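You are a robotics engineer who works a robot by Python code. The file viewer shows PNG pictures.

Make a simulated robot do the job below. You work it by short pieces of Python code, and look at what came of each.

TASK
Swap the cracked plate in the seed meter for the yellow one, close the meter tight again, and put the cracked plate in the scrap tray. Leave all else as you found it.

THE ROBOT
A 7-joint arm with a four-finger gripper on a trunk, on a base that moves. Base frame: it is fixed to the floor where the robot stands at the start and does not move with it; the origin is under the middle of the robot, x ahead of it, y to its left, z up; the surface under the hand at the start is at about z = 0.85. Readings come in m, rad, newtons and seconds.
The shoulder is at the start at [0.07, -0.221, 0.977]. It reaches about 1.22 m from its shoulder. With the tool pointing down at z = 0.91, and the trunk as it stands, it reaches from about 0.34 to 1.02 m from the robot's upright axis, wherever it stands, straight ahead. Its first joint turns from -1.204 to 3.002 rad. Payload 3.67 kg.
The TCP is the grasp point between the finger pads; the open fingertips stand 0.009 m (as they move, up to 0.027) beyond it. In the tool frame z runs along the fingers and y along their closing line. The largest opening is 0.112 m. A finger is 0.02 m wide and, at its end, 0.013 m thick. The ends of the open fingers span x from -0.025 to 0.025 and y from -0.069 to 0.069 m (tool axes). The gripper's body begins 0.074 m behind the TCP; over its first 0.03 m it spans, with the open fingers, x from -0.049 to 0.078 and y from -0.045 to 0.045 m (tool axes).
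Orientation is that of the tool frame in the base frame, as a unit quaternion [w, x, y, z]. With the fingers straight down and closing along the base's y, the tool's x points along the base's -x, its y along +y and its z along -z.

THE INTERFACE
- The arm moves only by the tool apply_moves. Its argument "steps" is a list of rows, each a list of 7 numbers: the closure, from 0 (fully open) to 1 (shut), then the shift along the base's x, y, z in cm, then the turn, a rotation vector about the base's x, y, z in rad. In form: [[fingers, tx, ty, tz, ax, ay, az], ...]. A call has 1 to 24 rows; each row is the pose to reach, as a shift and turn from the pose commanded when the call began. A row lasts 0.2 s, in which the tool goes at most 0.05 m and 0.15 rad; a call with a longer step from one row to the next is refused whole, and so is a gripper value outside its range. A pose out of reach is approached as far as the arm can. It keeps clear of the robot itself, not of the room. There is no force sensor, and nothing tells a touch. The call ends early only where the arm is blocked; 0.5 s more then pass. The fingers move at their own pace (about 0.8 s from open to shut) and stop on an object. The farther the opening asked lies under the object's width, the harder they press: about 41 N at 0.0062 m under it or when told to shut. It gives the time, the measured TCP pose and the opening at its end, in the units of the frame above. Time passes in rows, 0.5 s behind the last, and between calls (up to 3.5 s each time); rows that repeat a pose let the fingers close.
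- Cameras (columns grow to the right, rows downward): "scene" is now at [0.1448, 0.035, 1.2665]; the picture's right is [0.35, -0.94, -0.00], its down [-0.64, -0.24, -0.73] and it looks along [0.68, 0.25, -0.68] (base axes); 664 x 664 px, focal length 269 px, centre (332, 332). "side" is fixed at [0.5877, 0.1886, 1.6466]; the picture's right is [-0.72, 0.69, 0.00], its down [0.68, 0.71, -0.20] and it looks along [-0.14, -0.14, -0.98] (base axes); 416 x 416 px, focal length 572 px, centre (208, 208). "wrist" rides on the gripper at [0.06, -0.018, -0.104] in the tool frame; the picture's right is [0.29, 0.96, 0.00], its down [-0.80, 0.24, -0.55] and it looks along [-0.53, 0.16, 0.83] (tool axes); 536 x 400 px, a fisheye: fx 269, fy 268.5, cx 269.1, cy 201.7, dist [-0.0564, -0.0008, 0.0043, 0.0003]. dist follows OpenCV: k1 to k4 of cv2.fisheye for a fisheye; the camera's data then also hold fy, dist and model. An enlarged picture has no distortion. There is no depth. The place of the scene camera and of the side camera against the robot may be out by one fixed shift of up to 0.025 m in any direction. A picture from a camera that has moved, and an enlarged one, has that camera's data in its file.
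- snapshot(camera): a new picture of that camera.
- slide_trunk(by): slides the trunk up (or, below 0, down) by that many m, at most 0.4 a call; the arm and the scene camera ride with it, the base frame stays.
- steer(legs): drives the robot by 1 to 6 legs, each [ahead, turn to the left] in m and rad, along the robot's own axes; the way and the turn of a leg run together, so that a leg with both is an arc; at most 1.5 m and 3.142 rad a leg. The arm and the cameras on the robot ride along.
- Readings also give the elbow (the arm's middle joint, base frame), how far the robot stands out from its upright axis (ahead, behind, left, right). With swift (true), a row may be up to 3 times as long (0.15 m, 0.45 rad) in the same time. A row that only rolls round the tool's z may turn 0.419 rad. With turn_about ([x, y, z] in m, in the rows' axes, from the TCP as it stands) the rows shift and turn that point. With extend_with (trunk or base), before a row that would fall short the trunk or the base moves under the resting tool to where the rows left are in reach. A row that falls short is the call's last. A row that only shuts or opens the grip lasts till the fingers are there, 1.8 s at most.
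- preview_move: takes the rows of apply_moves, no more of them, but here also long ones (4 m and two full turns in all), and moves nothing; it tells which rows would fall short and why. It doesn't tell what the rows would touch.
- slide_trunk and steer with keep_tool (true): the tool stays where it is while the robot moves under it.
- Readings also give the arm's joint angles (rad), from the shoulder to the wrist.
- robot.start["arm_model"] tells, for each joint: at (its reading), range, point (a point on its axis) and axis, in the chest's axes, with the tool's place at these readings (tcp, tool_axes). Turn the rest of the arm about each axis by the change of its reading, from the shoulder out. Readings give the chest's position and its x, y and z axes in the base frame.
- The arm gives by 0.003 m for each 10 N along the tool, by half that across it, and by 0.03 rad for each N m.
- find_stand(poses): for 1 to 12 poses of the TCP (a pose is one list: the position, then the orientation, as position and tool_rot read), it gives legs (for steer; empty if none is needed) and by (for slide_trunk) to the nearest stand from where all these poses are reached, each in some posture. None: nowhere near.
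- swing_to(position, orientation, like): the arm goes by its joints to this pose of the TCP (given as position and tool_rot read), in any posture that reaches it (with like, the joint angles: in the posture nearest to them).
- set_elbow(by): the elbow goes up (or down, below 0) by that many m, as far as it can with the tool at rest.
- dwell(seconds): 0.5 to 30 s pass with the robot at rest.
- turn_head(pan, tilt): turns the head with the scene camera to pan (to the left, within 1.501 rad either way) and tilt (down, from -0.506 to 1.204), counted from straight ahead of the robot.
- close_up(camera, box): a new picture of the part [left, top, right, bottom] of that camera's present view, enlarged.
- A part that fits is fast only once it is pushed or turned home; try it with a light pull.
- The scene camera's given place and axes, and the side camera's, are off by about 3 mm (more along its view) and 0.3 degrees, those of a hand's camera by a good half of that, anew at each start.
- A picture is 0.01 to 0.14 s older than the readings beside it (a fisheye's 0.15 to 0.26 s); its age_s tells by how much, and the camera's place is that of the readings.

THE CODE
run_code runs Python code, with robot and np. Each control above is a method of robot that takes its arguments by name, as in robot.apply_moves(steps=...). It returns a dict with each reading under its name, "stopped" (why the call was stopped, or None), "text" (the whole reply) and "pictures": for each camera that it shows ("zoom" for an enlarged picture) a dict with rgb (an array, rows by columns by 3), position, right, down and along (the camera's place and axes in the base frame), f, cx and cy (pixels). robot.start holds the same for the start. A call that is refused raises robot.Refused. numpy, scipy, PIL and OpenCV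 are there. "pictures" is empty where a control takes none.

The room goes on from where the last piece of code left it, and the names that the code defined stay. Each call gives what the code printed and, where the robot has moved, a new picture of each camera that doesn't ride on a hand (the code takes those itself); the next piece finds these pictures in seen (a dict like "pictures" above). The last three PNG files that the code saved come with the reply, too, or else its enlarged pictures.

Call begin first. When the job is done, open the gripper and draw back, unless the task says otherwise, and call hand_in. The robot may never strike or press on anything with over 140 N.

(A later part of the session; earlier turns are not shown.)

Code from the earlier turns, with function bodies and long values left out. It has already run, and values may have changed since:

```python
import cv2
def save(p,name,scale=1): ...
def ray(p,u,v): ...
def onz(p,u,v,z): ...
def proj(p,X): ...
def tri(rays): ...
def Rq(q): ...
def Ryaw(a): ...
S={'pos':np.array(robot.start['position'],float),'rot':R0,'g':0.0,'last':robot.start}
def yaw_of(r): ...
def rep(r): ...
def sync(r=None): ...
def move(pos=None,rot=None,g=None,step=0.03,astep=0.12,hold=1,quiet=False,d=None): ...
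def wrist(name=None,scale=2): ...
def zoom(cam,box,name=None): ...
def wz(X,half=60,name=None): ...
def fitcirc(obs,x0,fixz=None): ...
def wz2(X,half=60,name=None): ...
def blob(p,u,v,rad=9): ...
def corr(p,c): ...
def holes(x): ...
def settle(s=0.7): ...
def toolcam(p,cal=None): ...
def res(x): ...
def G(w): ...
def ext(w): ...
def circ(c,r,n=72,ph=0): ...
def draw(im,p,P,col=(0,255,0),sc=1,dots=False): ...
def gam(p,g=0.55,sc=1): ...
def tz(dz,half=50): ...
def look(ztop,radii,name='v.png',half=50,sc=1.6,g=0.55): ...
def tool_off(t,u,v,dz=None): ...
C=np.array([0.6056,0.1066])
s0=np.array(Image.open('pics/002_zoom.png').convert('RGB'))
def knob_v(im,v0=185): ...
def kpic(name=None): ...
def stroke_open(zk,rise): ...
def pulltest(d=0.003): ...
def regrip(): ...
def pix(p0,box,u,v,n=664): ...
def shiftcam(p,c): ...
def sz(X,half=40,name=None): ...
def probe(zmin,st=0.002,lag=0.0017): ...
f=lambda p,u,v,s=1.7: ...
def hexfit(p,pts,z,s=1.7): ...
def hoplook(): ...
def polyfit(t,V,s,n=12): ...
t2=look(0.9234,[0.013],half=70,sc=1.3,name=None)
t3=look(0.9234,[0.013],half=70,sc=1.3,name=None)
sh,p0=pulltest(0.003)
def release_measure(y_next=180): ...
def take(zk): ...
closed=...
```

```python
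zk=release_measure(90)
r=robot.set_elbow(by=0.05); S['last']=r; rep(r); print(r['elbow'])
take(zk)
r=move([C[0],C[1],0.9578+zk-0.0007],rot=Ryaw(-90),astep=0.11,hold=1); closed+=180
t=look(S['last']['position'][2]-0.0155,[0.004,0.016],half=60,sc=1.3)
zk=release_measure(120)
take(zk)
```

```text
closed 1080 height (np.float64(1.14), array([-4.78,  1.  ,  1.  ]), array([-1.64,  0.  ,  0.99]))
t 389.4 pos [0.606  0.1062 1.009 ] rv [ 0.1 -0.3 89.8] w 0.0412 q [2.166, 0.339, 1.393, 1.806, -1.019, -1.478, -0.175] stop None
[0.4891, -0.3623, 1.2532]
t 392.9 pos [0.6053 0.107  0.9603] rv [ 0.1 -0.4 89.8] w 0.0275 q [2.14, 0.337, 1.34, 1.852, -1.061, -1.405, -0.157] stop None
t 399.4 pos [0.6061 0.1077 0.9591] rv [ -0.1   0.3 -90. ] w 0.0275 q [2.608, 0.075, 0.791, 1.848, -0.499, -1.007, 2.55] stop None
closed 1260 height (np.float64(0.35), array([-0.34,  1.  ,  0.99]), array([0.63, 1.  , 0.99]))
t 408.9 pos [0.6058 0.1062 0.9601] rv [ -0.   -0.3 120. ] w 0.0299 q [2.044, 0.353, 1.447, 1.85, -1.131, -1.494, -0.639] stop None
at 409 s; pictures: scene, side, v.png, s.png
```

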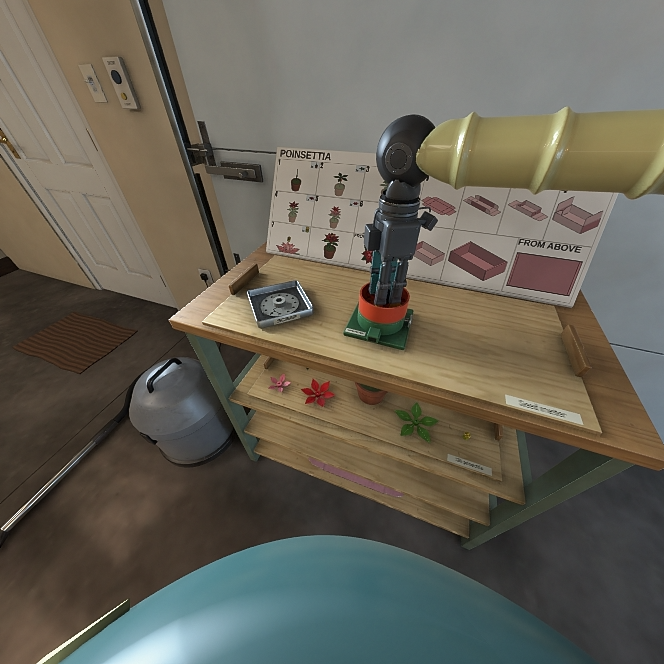

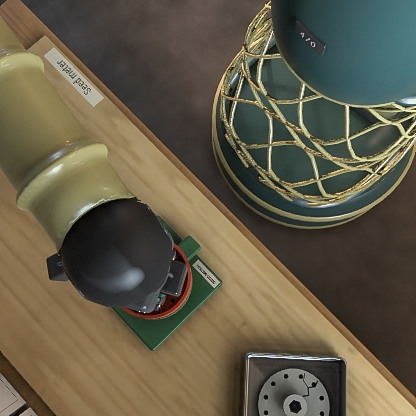

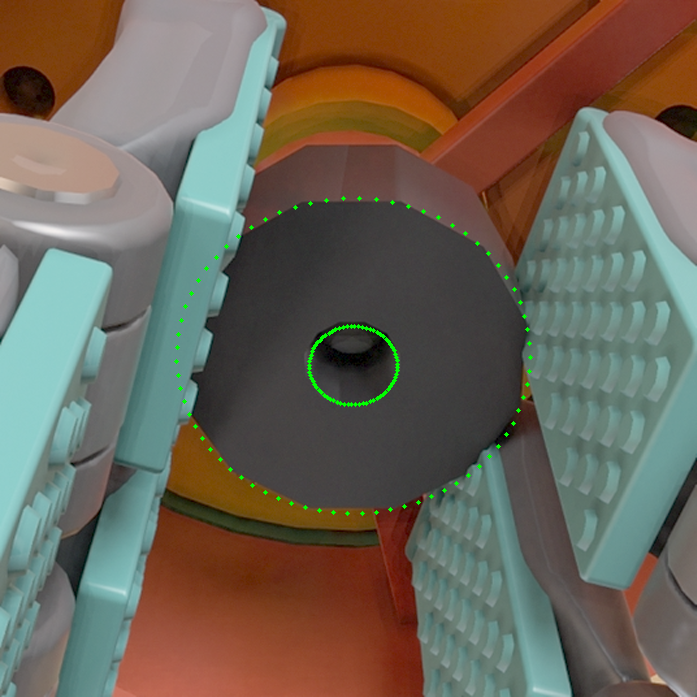

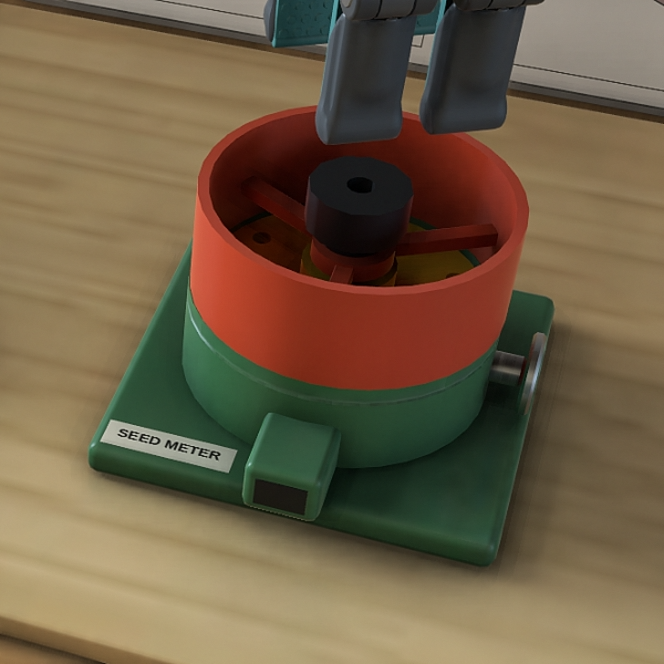

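```python
def knob_ang(tt):
    # phase of the 12-gon outline in the tool frame, from the upper edges of the top face
    g=cv2.GaussianBlur(tt['rgb'].astype(np.float32).sum(2),(0,0),1.0)
    return g
cur=120; pics=[]
tt,_=tz(0.0155,50); pics.append(gam(tt,0.55,0.7))
for k in range(11):
    cur-=15
    r=move([C[0],C[1],0.958],rot=Ryaw(cur),astep=0.07,hold=2,quiet=True)
    lag=yaw_of(r)[2]-cur
    tt,_=tz(0.0155,50); pics.append(gam(tt,0.55,0.7))
    print(closed+120-cur,cur,'lag',round(lag,2),r['position'],r['width'],r['stopped'])
    if lag>0.9 or r['stopped']: break
while len(pics)%4: pics.append(np.zeros_like(pics[0]))
save(np.vstack([np.hstack(pics[i:i+4]) for i in range(0,len(pics),4)]),'v.png')
```

```text
1275 105 lag -0.05 [0.6057, 0.106, 0.96] 0.0299 None
1290 90 lag 0.16 [0.6054, 0.106, 0.96] 0.0299 None
1305 75 lag 0.14 [0.6057, 0.1065, 0.959] 0.0299 None
1320 60 lag 0.16 [0.6055, 0.1066, 0.9589] 0.0299 None
1335 45 lag 0.28 [0.6053, 0.1066, 0.9589] 0.0299 None
1350 30 lag 0.27 [0.6052, 0.1061, 0.9589] 0.0299 None
1365 15 lag -0.07 [0.6051, 0.1063, 0.9589] 0.0299 None
1380 0 lag -0.11 [0.6051, 0.1064, 0.9588] 0.0299 None
1395 -15 lag -0.06 [0.6052, 0.1066, 0.9588] 0.0299 None
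1410 -30 lag -0.02 [0.6059, 0.1081, 0.959] 0.0299 None
1425 -45 lag 0.23 [0.6059, 0.1083, 0.959] 0.0299 None
at 423 s; pictures: scene, side, v.png
```

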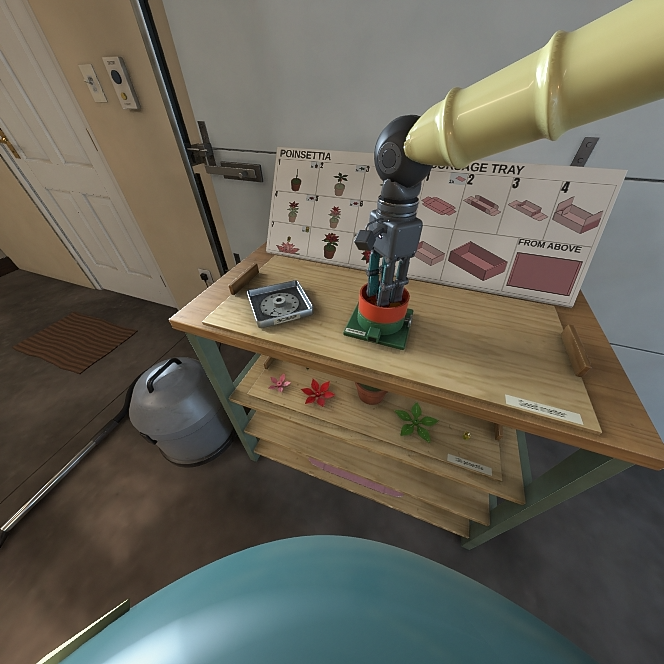

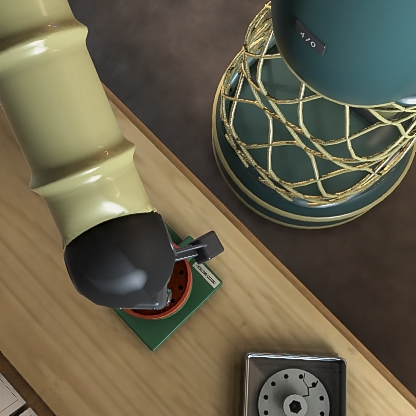

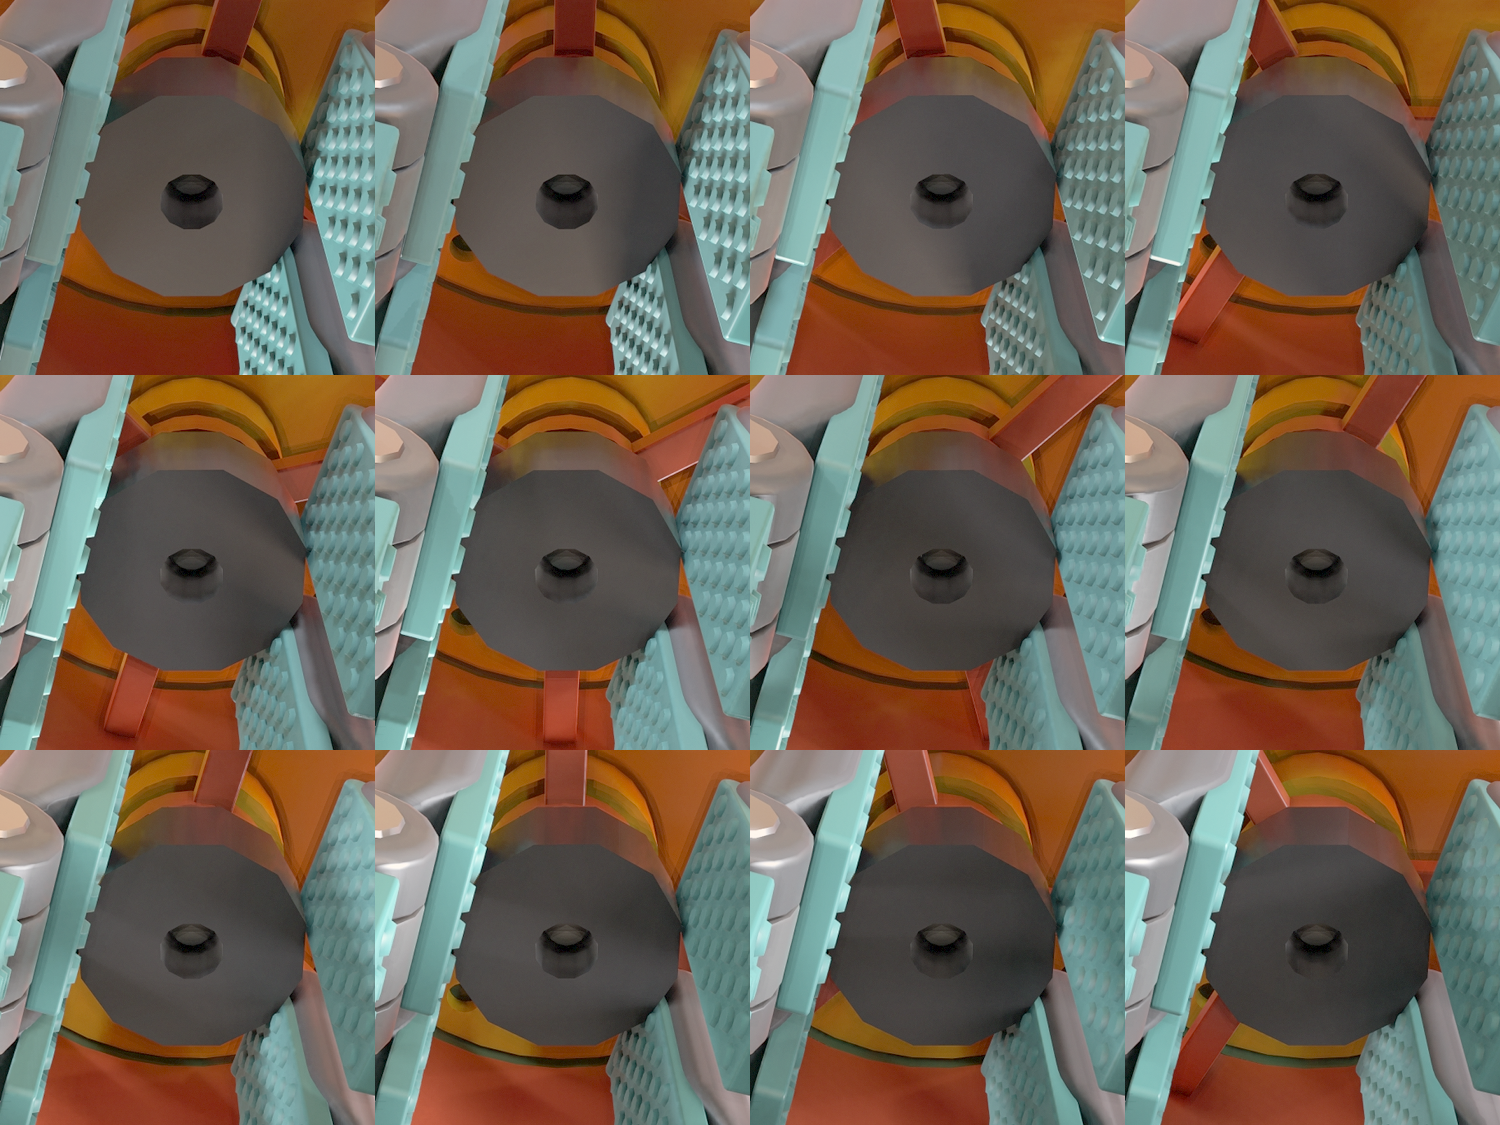

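```python
pics=[]
for k in range(7):
    cur-=7.5
    r=move([C[0],C[1],0.958],rot=Ryaw(cur),astep=0.05,hold=2,quiet=True)
    lag=yaw_of(r)[2]-cur
    tt,_=tz(0.0155,50); pics.append(gam(tt,0.55,0.7))
    print(closed+120-cur,cur,'lag',round(lag,2),r['position'],r['width'],r['joint angles'][6],r['stopped'])
    if lag>1.0 or r['stopped']: break
while len(pics)%4: pics.append(np.zeros_like(pics[0]))
save(np.vstack([np.hstack(pics[i:i+4]) for i in range(0,len(pics),4)]),'v.png')
```

```text
1432.5 -52.5 lag 0.19 [0.606, 0.1084, 0.959] 0.0299 2.087 None
1440.0 -60.0 lag 0.16 [0.6061, 0.1084, 0.9589] 0.0299 2.201 None
1447.5 -67.5 lag 0.5 [0.6062, 0.1085, 0.9589] 0.0299 2.299 None
1455.0 -75.0 lag 0.53 [0.6063, 0.1085, 0.9589] 0.0299 2.409 None
1462.5 -82.5 lag 0.53 [0.6064, 0.1085, 0.9589] 0.0299 2.505 None
1470.0 -90.0 lag 0.65 [0.6064, 0.1084, 0.9589] 0.0299 2.606 None
1477.5 -97.5 lag 0.61 [0.6062, 0.1081, 0.9579] 0.0299 2.717 None
at 431 s; pictures: scene, side, v.png
```

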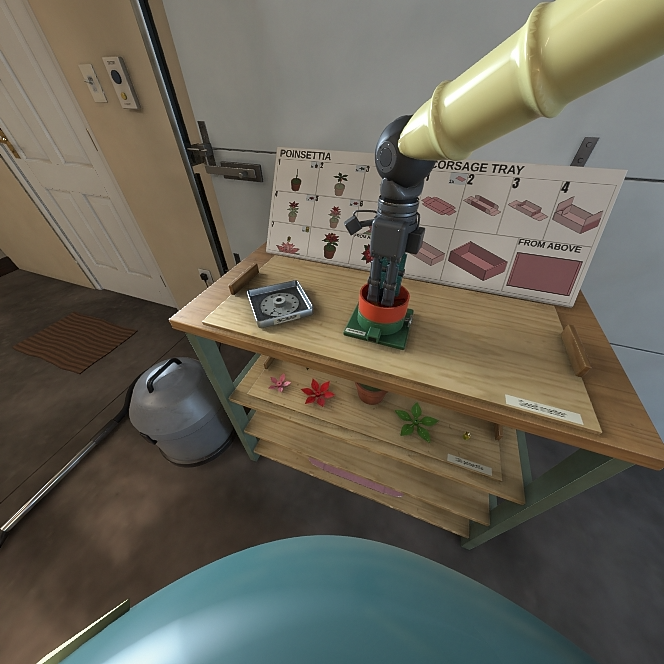

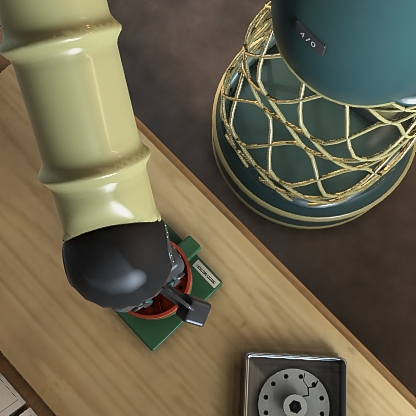

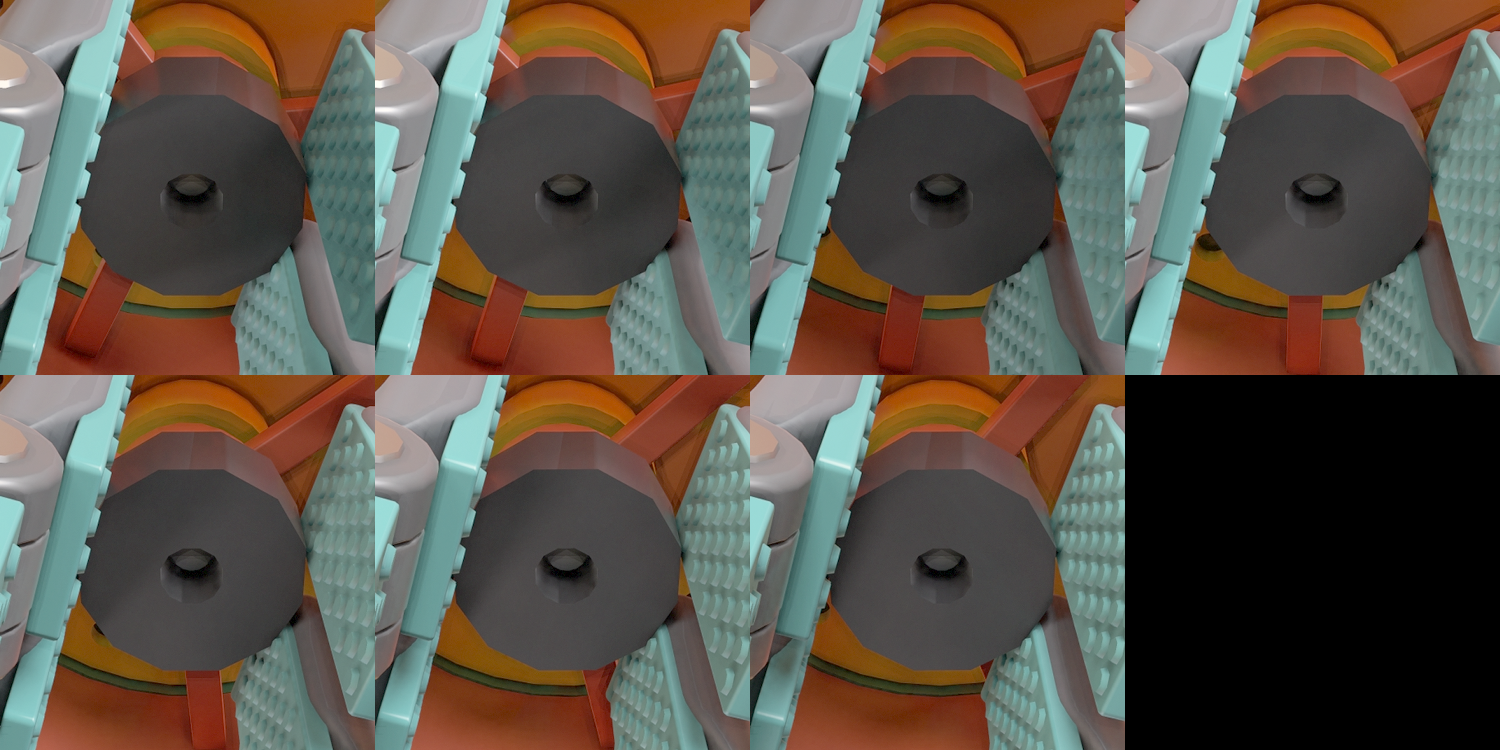

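```python
closed=1477
zk=release_measure(53)
take(0.0)
cur=53; pics=[]
tt,_=tz(0.0155,50); pics.append(gam(tt,0.55,0.7))
for k in range(7):
    cur-=6
    r=move([C[0],C[1],0.958],rot=Ryaw(cur),astep=0.04,hold=2,quiet=True)
    lag=yaw_of(r)[2]-cur
    tt,_=tz(0.0155,50); pics.append(gam(tt,0.55,0.7))
    print(closed+53-cur,cur,'lag',round(lag,2),r['position'],r['width'],r['joint angles'][6],r['stopped'])
    if lag>1.3 or r['stopped']: break
while len(pics)%4: pics.append(np.zeros_like(pics[0]))
save(np.vstack([np.hstack(pics[i:i+4]) for i in range(0,len(pics),4)]),'v.png')
```

```text
closed 1477 height (np.float64(-0.15), array([-1.66,  0.  ,  0.99]), array([-2.08,  0.  ,  1.  ]))
t 439.9 pos [0.6068 0.1067 0.96  ] rv [ 0.1  0.  53. ] w 0.0281 q [2.168, 0.328, 1.307, 1.85, -1.037, -1.382, 0.471] stop None
1483 47 lag 0.54 [0.6059, 0.1064, 0.9592] 0.0281 0.56 None
1489 41 lag 0.58 [0.6059, 0.1064, 0.9592] 0.0281 0.656 None
1495 35 lag 0.64 [0.6058, 0.1065, 0.9592] 0.0281 0.757 None
1501 29 lag 0.66 [0.6059, 0.1065, 0.9591] 0.0281 0.848 None
1507 23 lag 0.65 [0.6059, 0.1066, 0.9591] 0.0281 0.949 None
1513 17 lag 0.83 [0.606, 0.1066, 0.9592] 0.0277 1.037 None
1519 11 lag 0.82 [0.606, 0.1066, 0.9592] 0.0277 1.133 None
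at 448 s; pictures: scene, side, s.png, v.png
```

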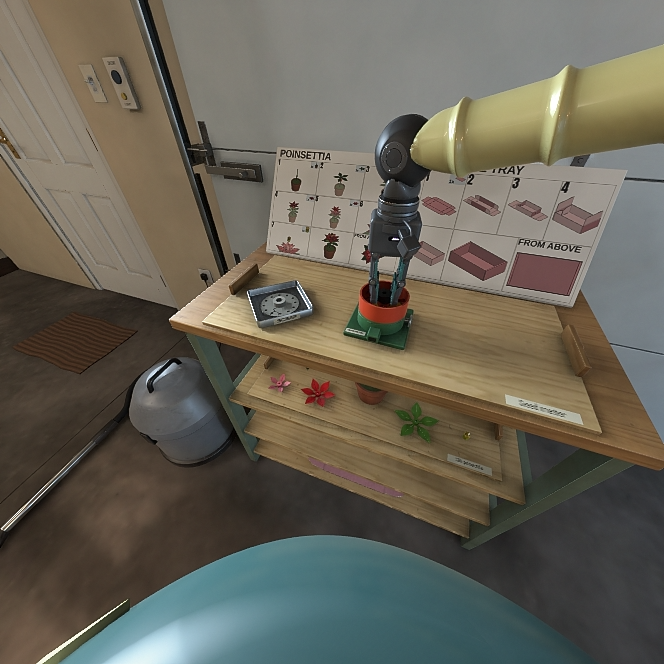

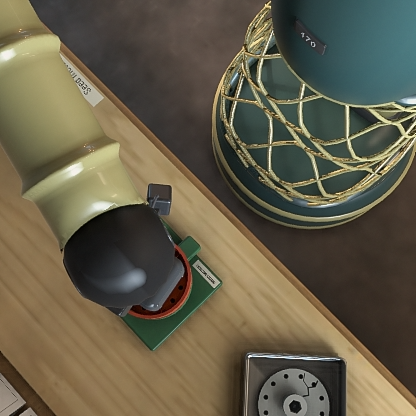

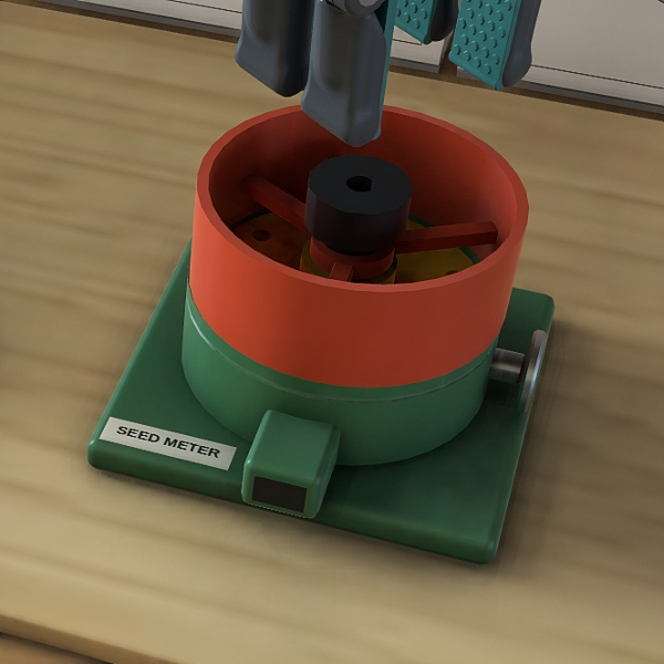

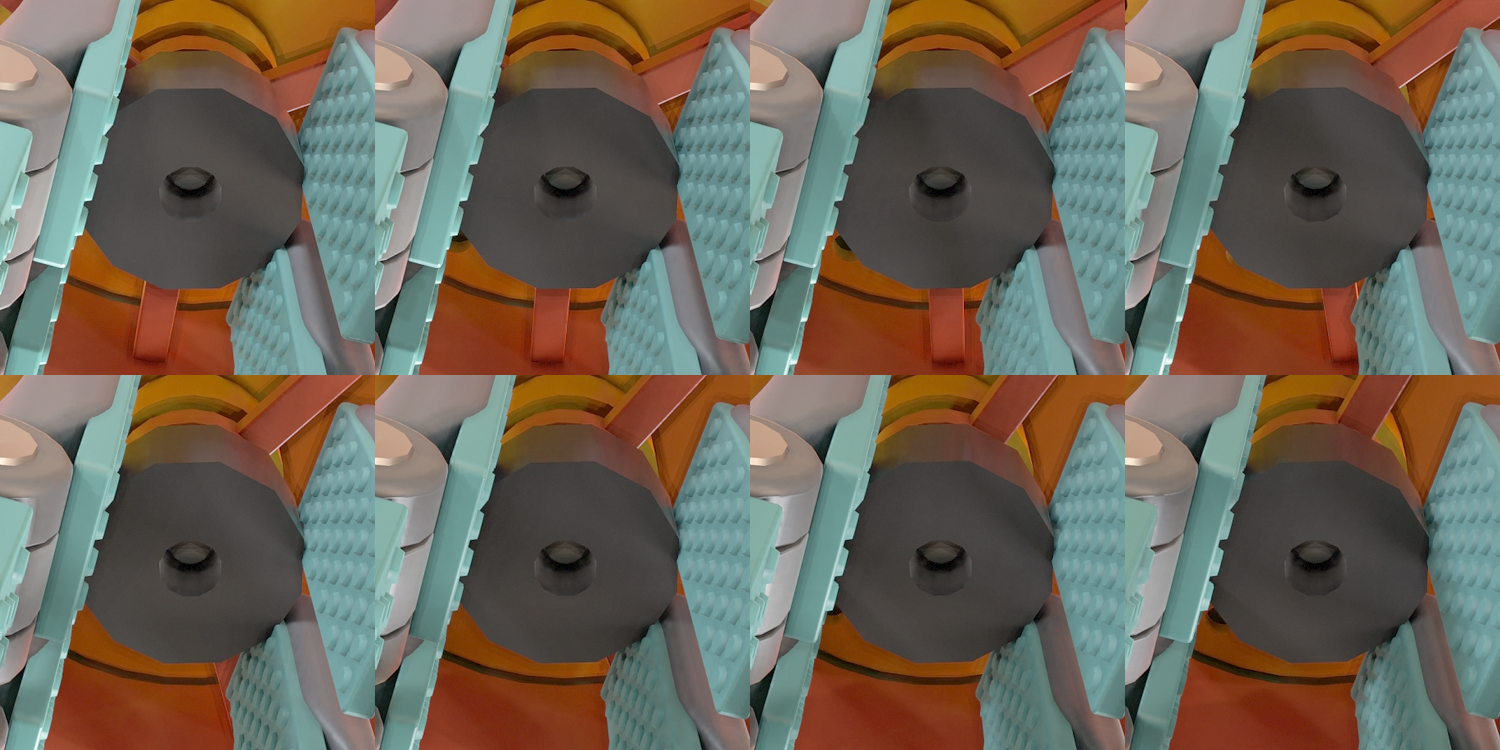

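```python
pics=[]
for k in range(4):
    cur-=5
    r=move([C[0],C[1],0.958],rot=Ryaw(cur),astep=0.04,hold=2,quiet=True)
    lag=yaw_of(r)[2]-cur
    tt,_=tz(0.0155,50); pics.append(gam(tt,0.55,1.0))
    print(closed+53-cur,cur,'lag',round(lag,2),r['position'],r['width'],r['joint angles'][6],r['stopped'])
    if lag>1.3 or r['stopped']: break
while len(pics)%2: pics.append(np.zeros_like(pics[0]))
save(np.vstack([np.hstack(pics[i:i+2]) for i in range(0,len(pics),2)]),'v.png')
```

```text
1524 6 lag 1.11 [0.606, 0.1066, 0.9592] 0.0277 1.206 None
1529 1 lag 0.83 [0.606, 0.1067, 0.9591] 0.0277 1.285 None
1534 -4 lag 1.02 [0.6061, 0.1066, 0.9591] 0.0277 1.361 None
1539 -9 lag 1.2 [0.6061, 0.1066, 0.9591] 0.0277 1.44 None
at 452 s; pictures: scene, side, v.png
```

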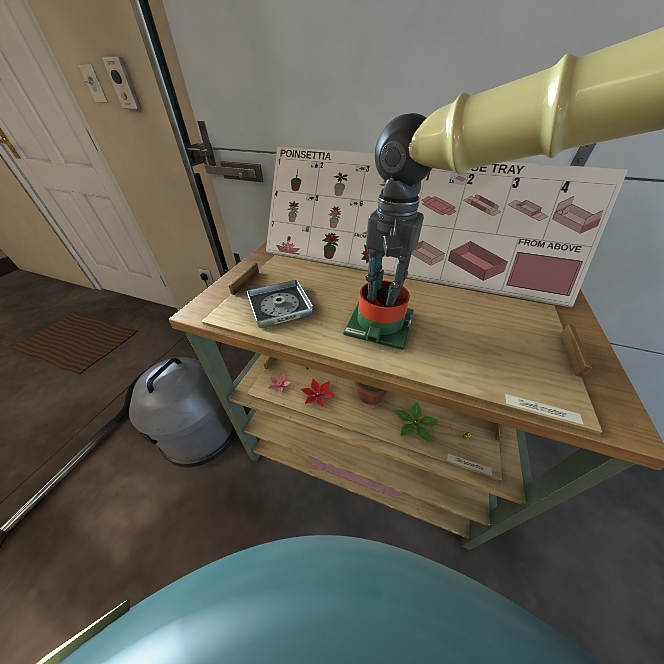

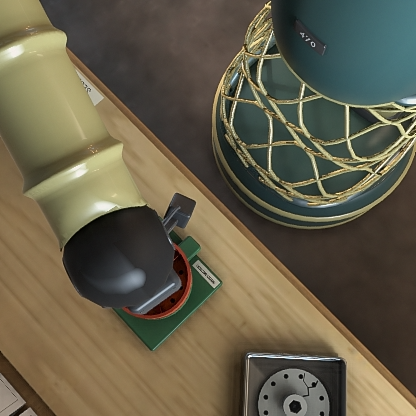

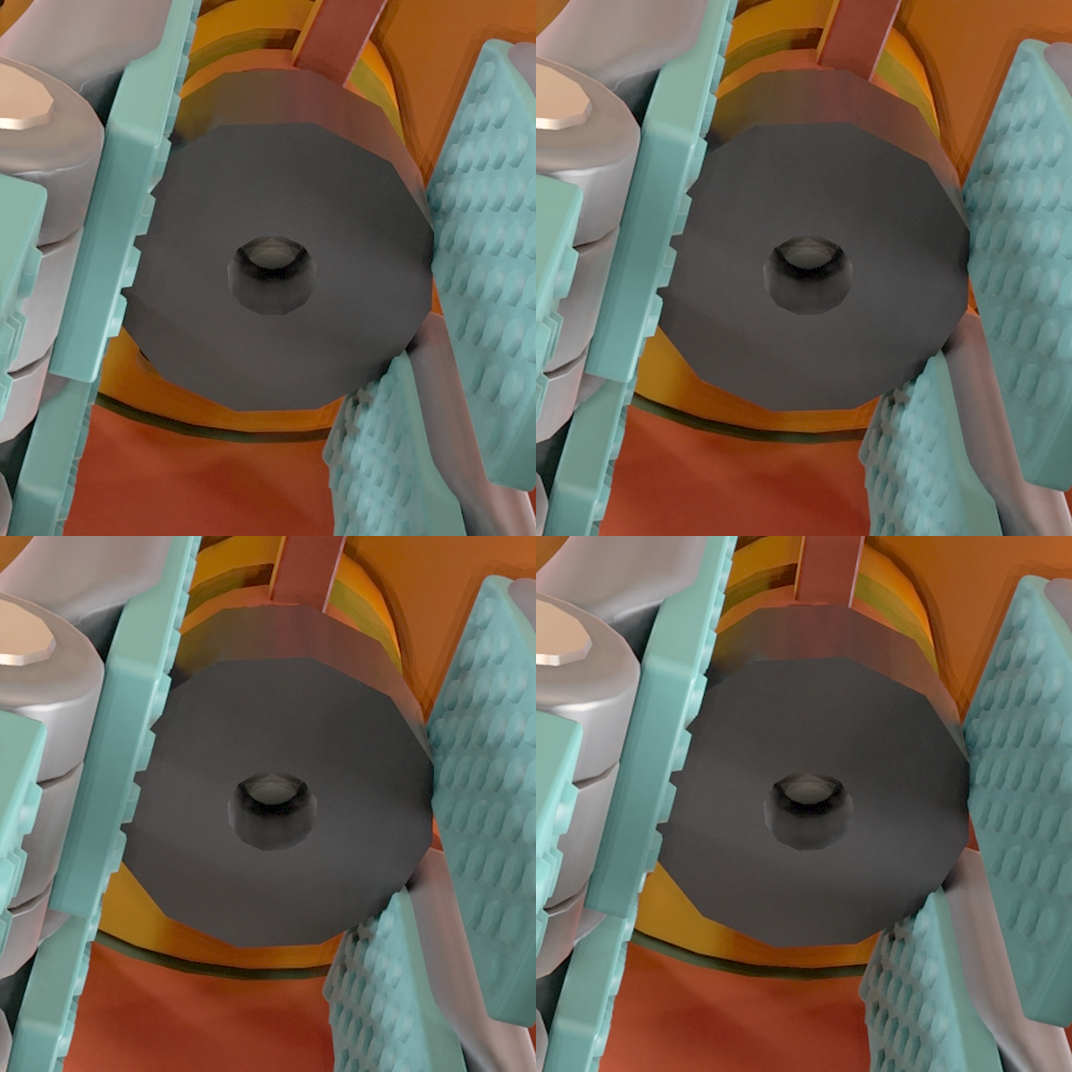

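```python
move(rot=Ryaw(cur+1.0),hold=1,quiet=True)
move(g=G(0.042),hold=4,quiet=True)
move([C[0],C[1],1.01],step=0.012,quiet=True)
move([C[0]+0.02,C[1],1.04],rot=Ryaw(0),g=0,hold=3)
wf=wz(np.array([0.605,0.107,0.93]),90); save(gam(wf,0.7,1.6),'v.png')
move([0.60,-0.08,1.12],hold=2)
settle(2)
for i in range(3):
    p=kpic(); print(knob_v(p['rgb']))
save(np.hstack([s0,p['rgb']]),'s.png')
zoom('scene',[190,200,610,450],'a.png');
```

```text
t 456.5 pos [0.6265 0.1073 1.0409] rv [ 0.1  0.1 -0.1] w 0.1119 q [2.337, 0.284, 1.213, 1.724, -0.852, -1.398, 1.239] stop None
t 458.5 pos [ 0.6014 -0.0789  1.1202] rv [ 0.1  0.1 -0.1] w 0.1119 q [2.461, 0.618, 1.199, 1.854, -0.845, -1.578, 1.101] stop None
(np.float64(-0.45), array([0.43, 0.  , 0.99]), array([-0.81,  0.  ,  1.  ]))
(np.float64(-0.45), array([0.44, 0.  , 0.99]), array([-0.8,  0. ,  1. ]))
(np.float64(-0.45), array([0.45, 0.  , 0.99]), array([-0.8,  0. ,  1. ]))
at 460 s; pictures: scene, side, v.png, s.png, a.png
```

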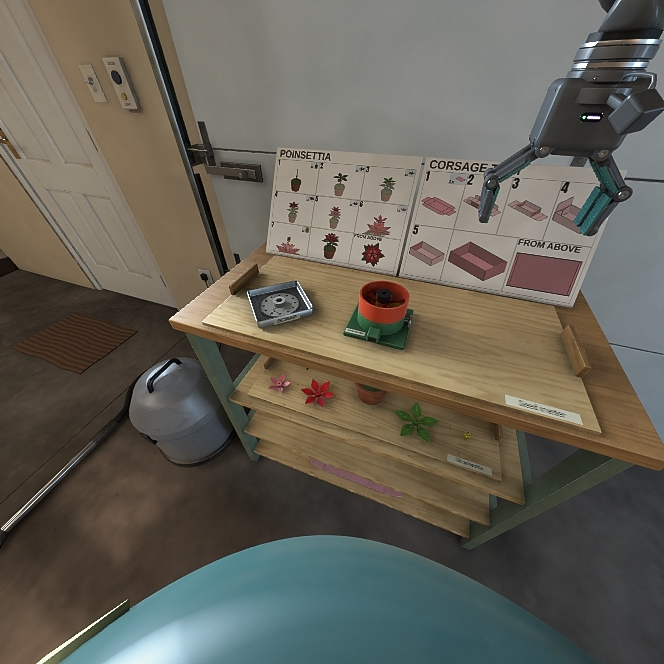

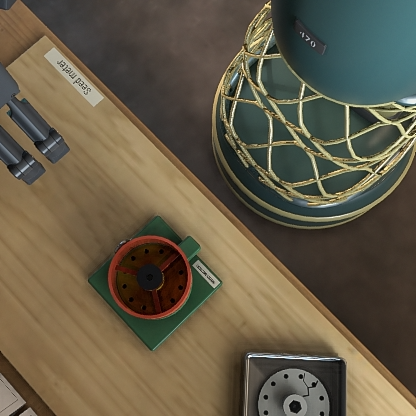

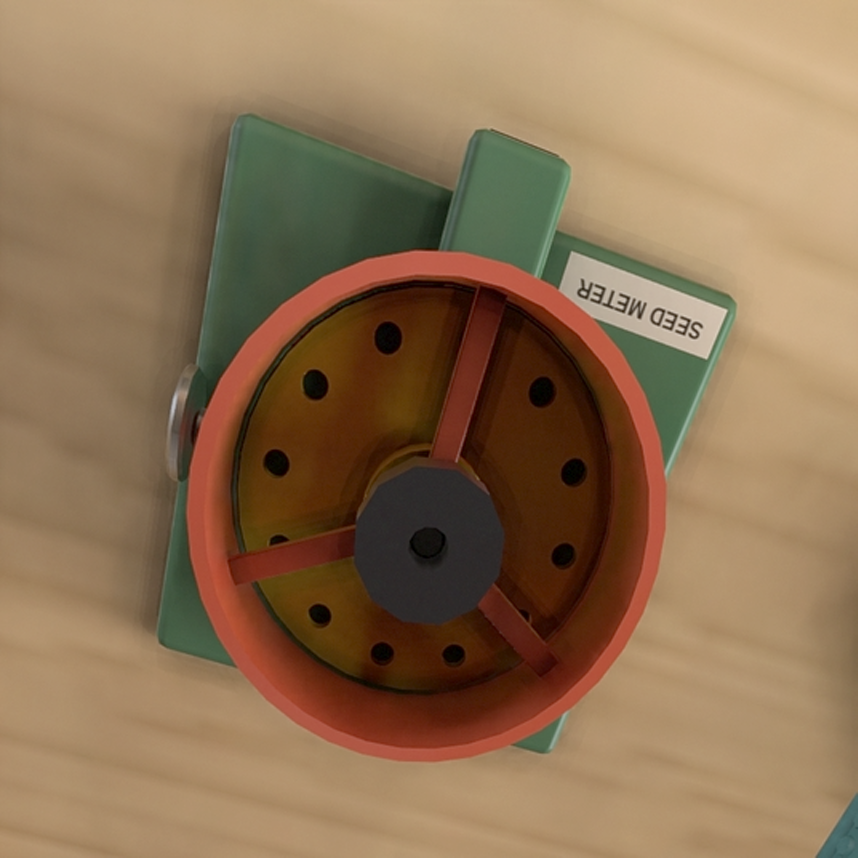

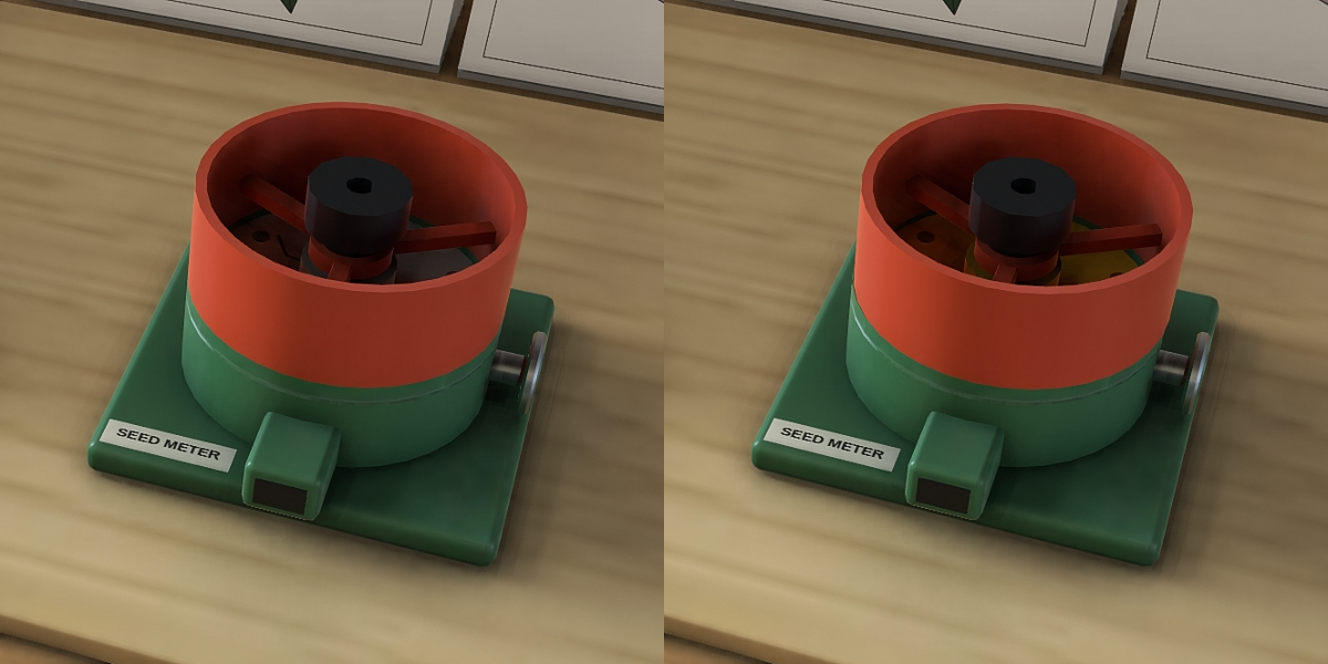

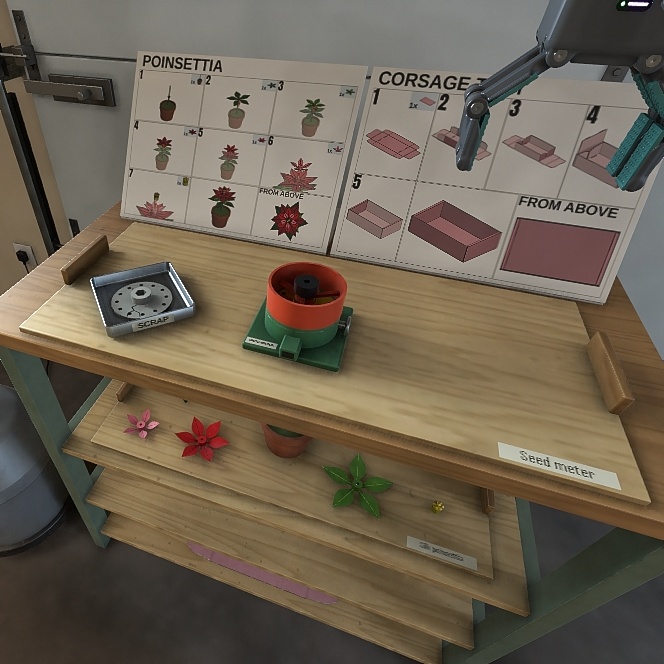

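Request:
hand_in()

```text
Handed in.
```

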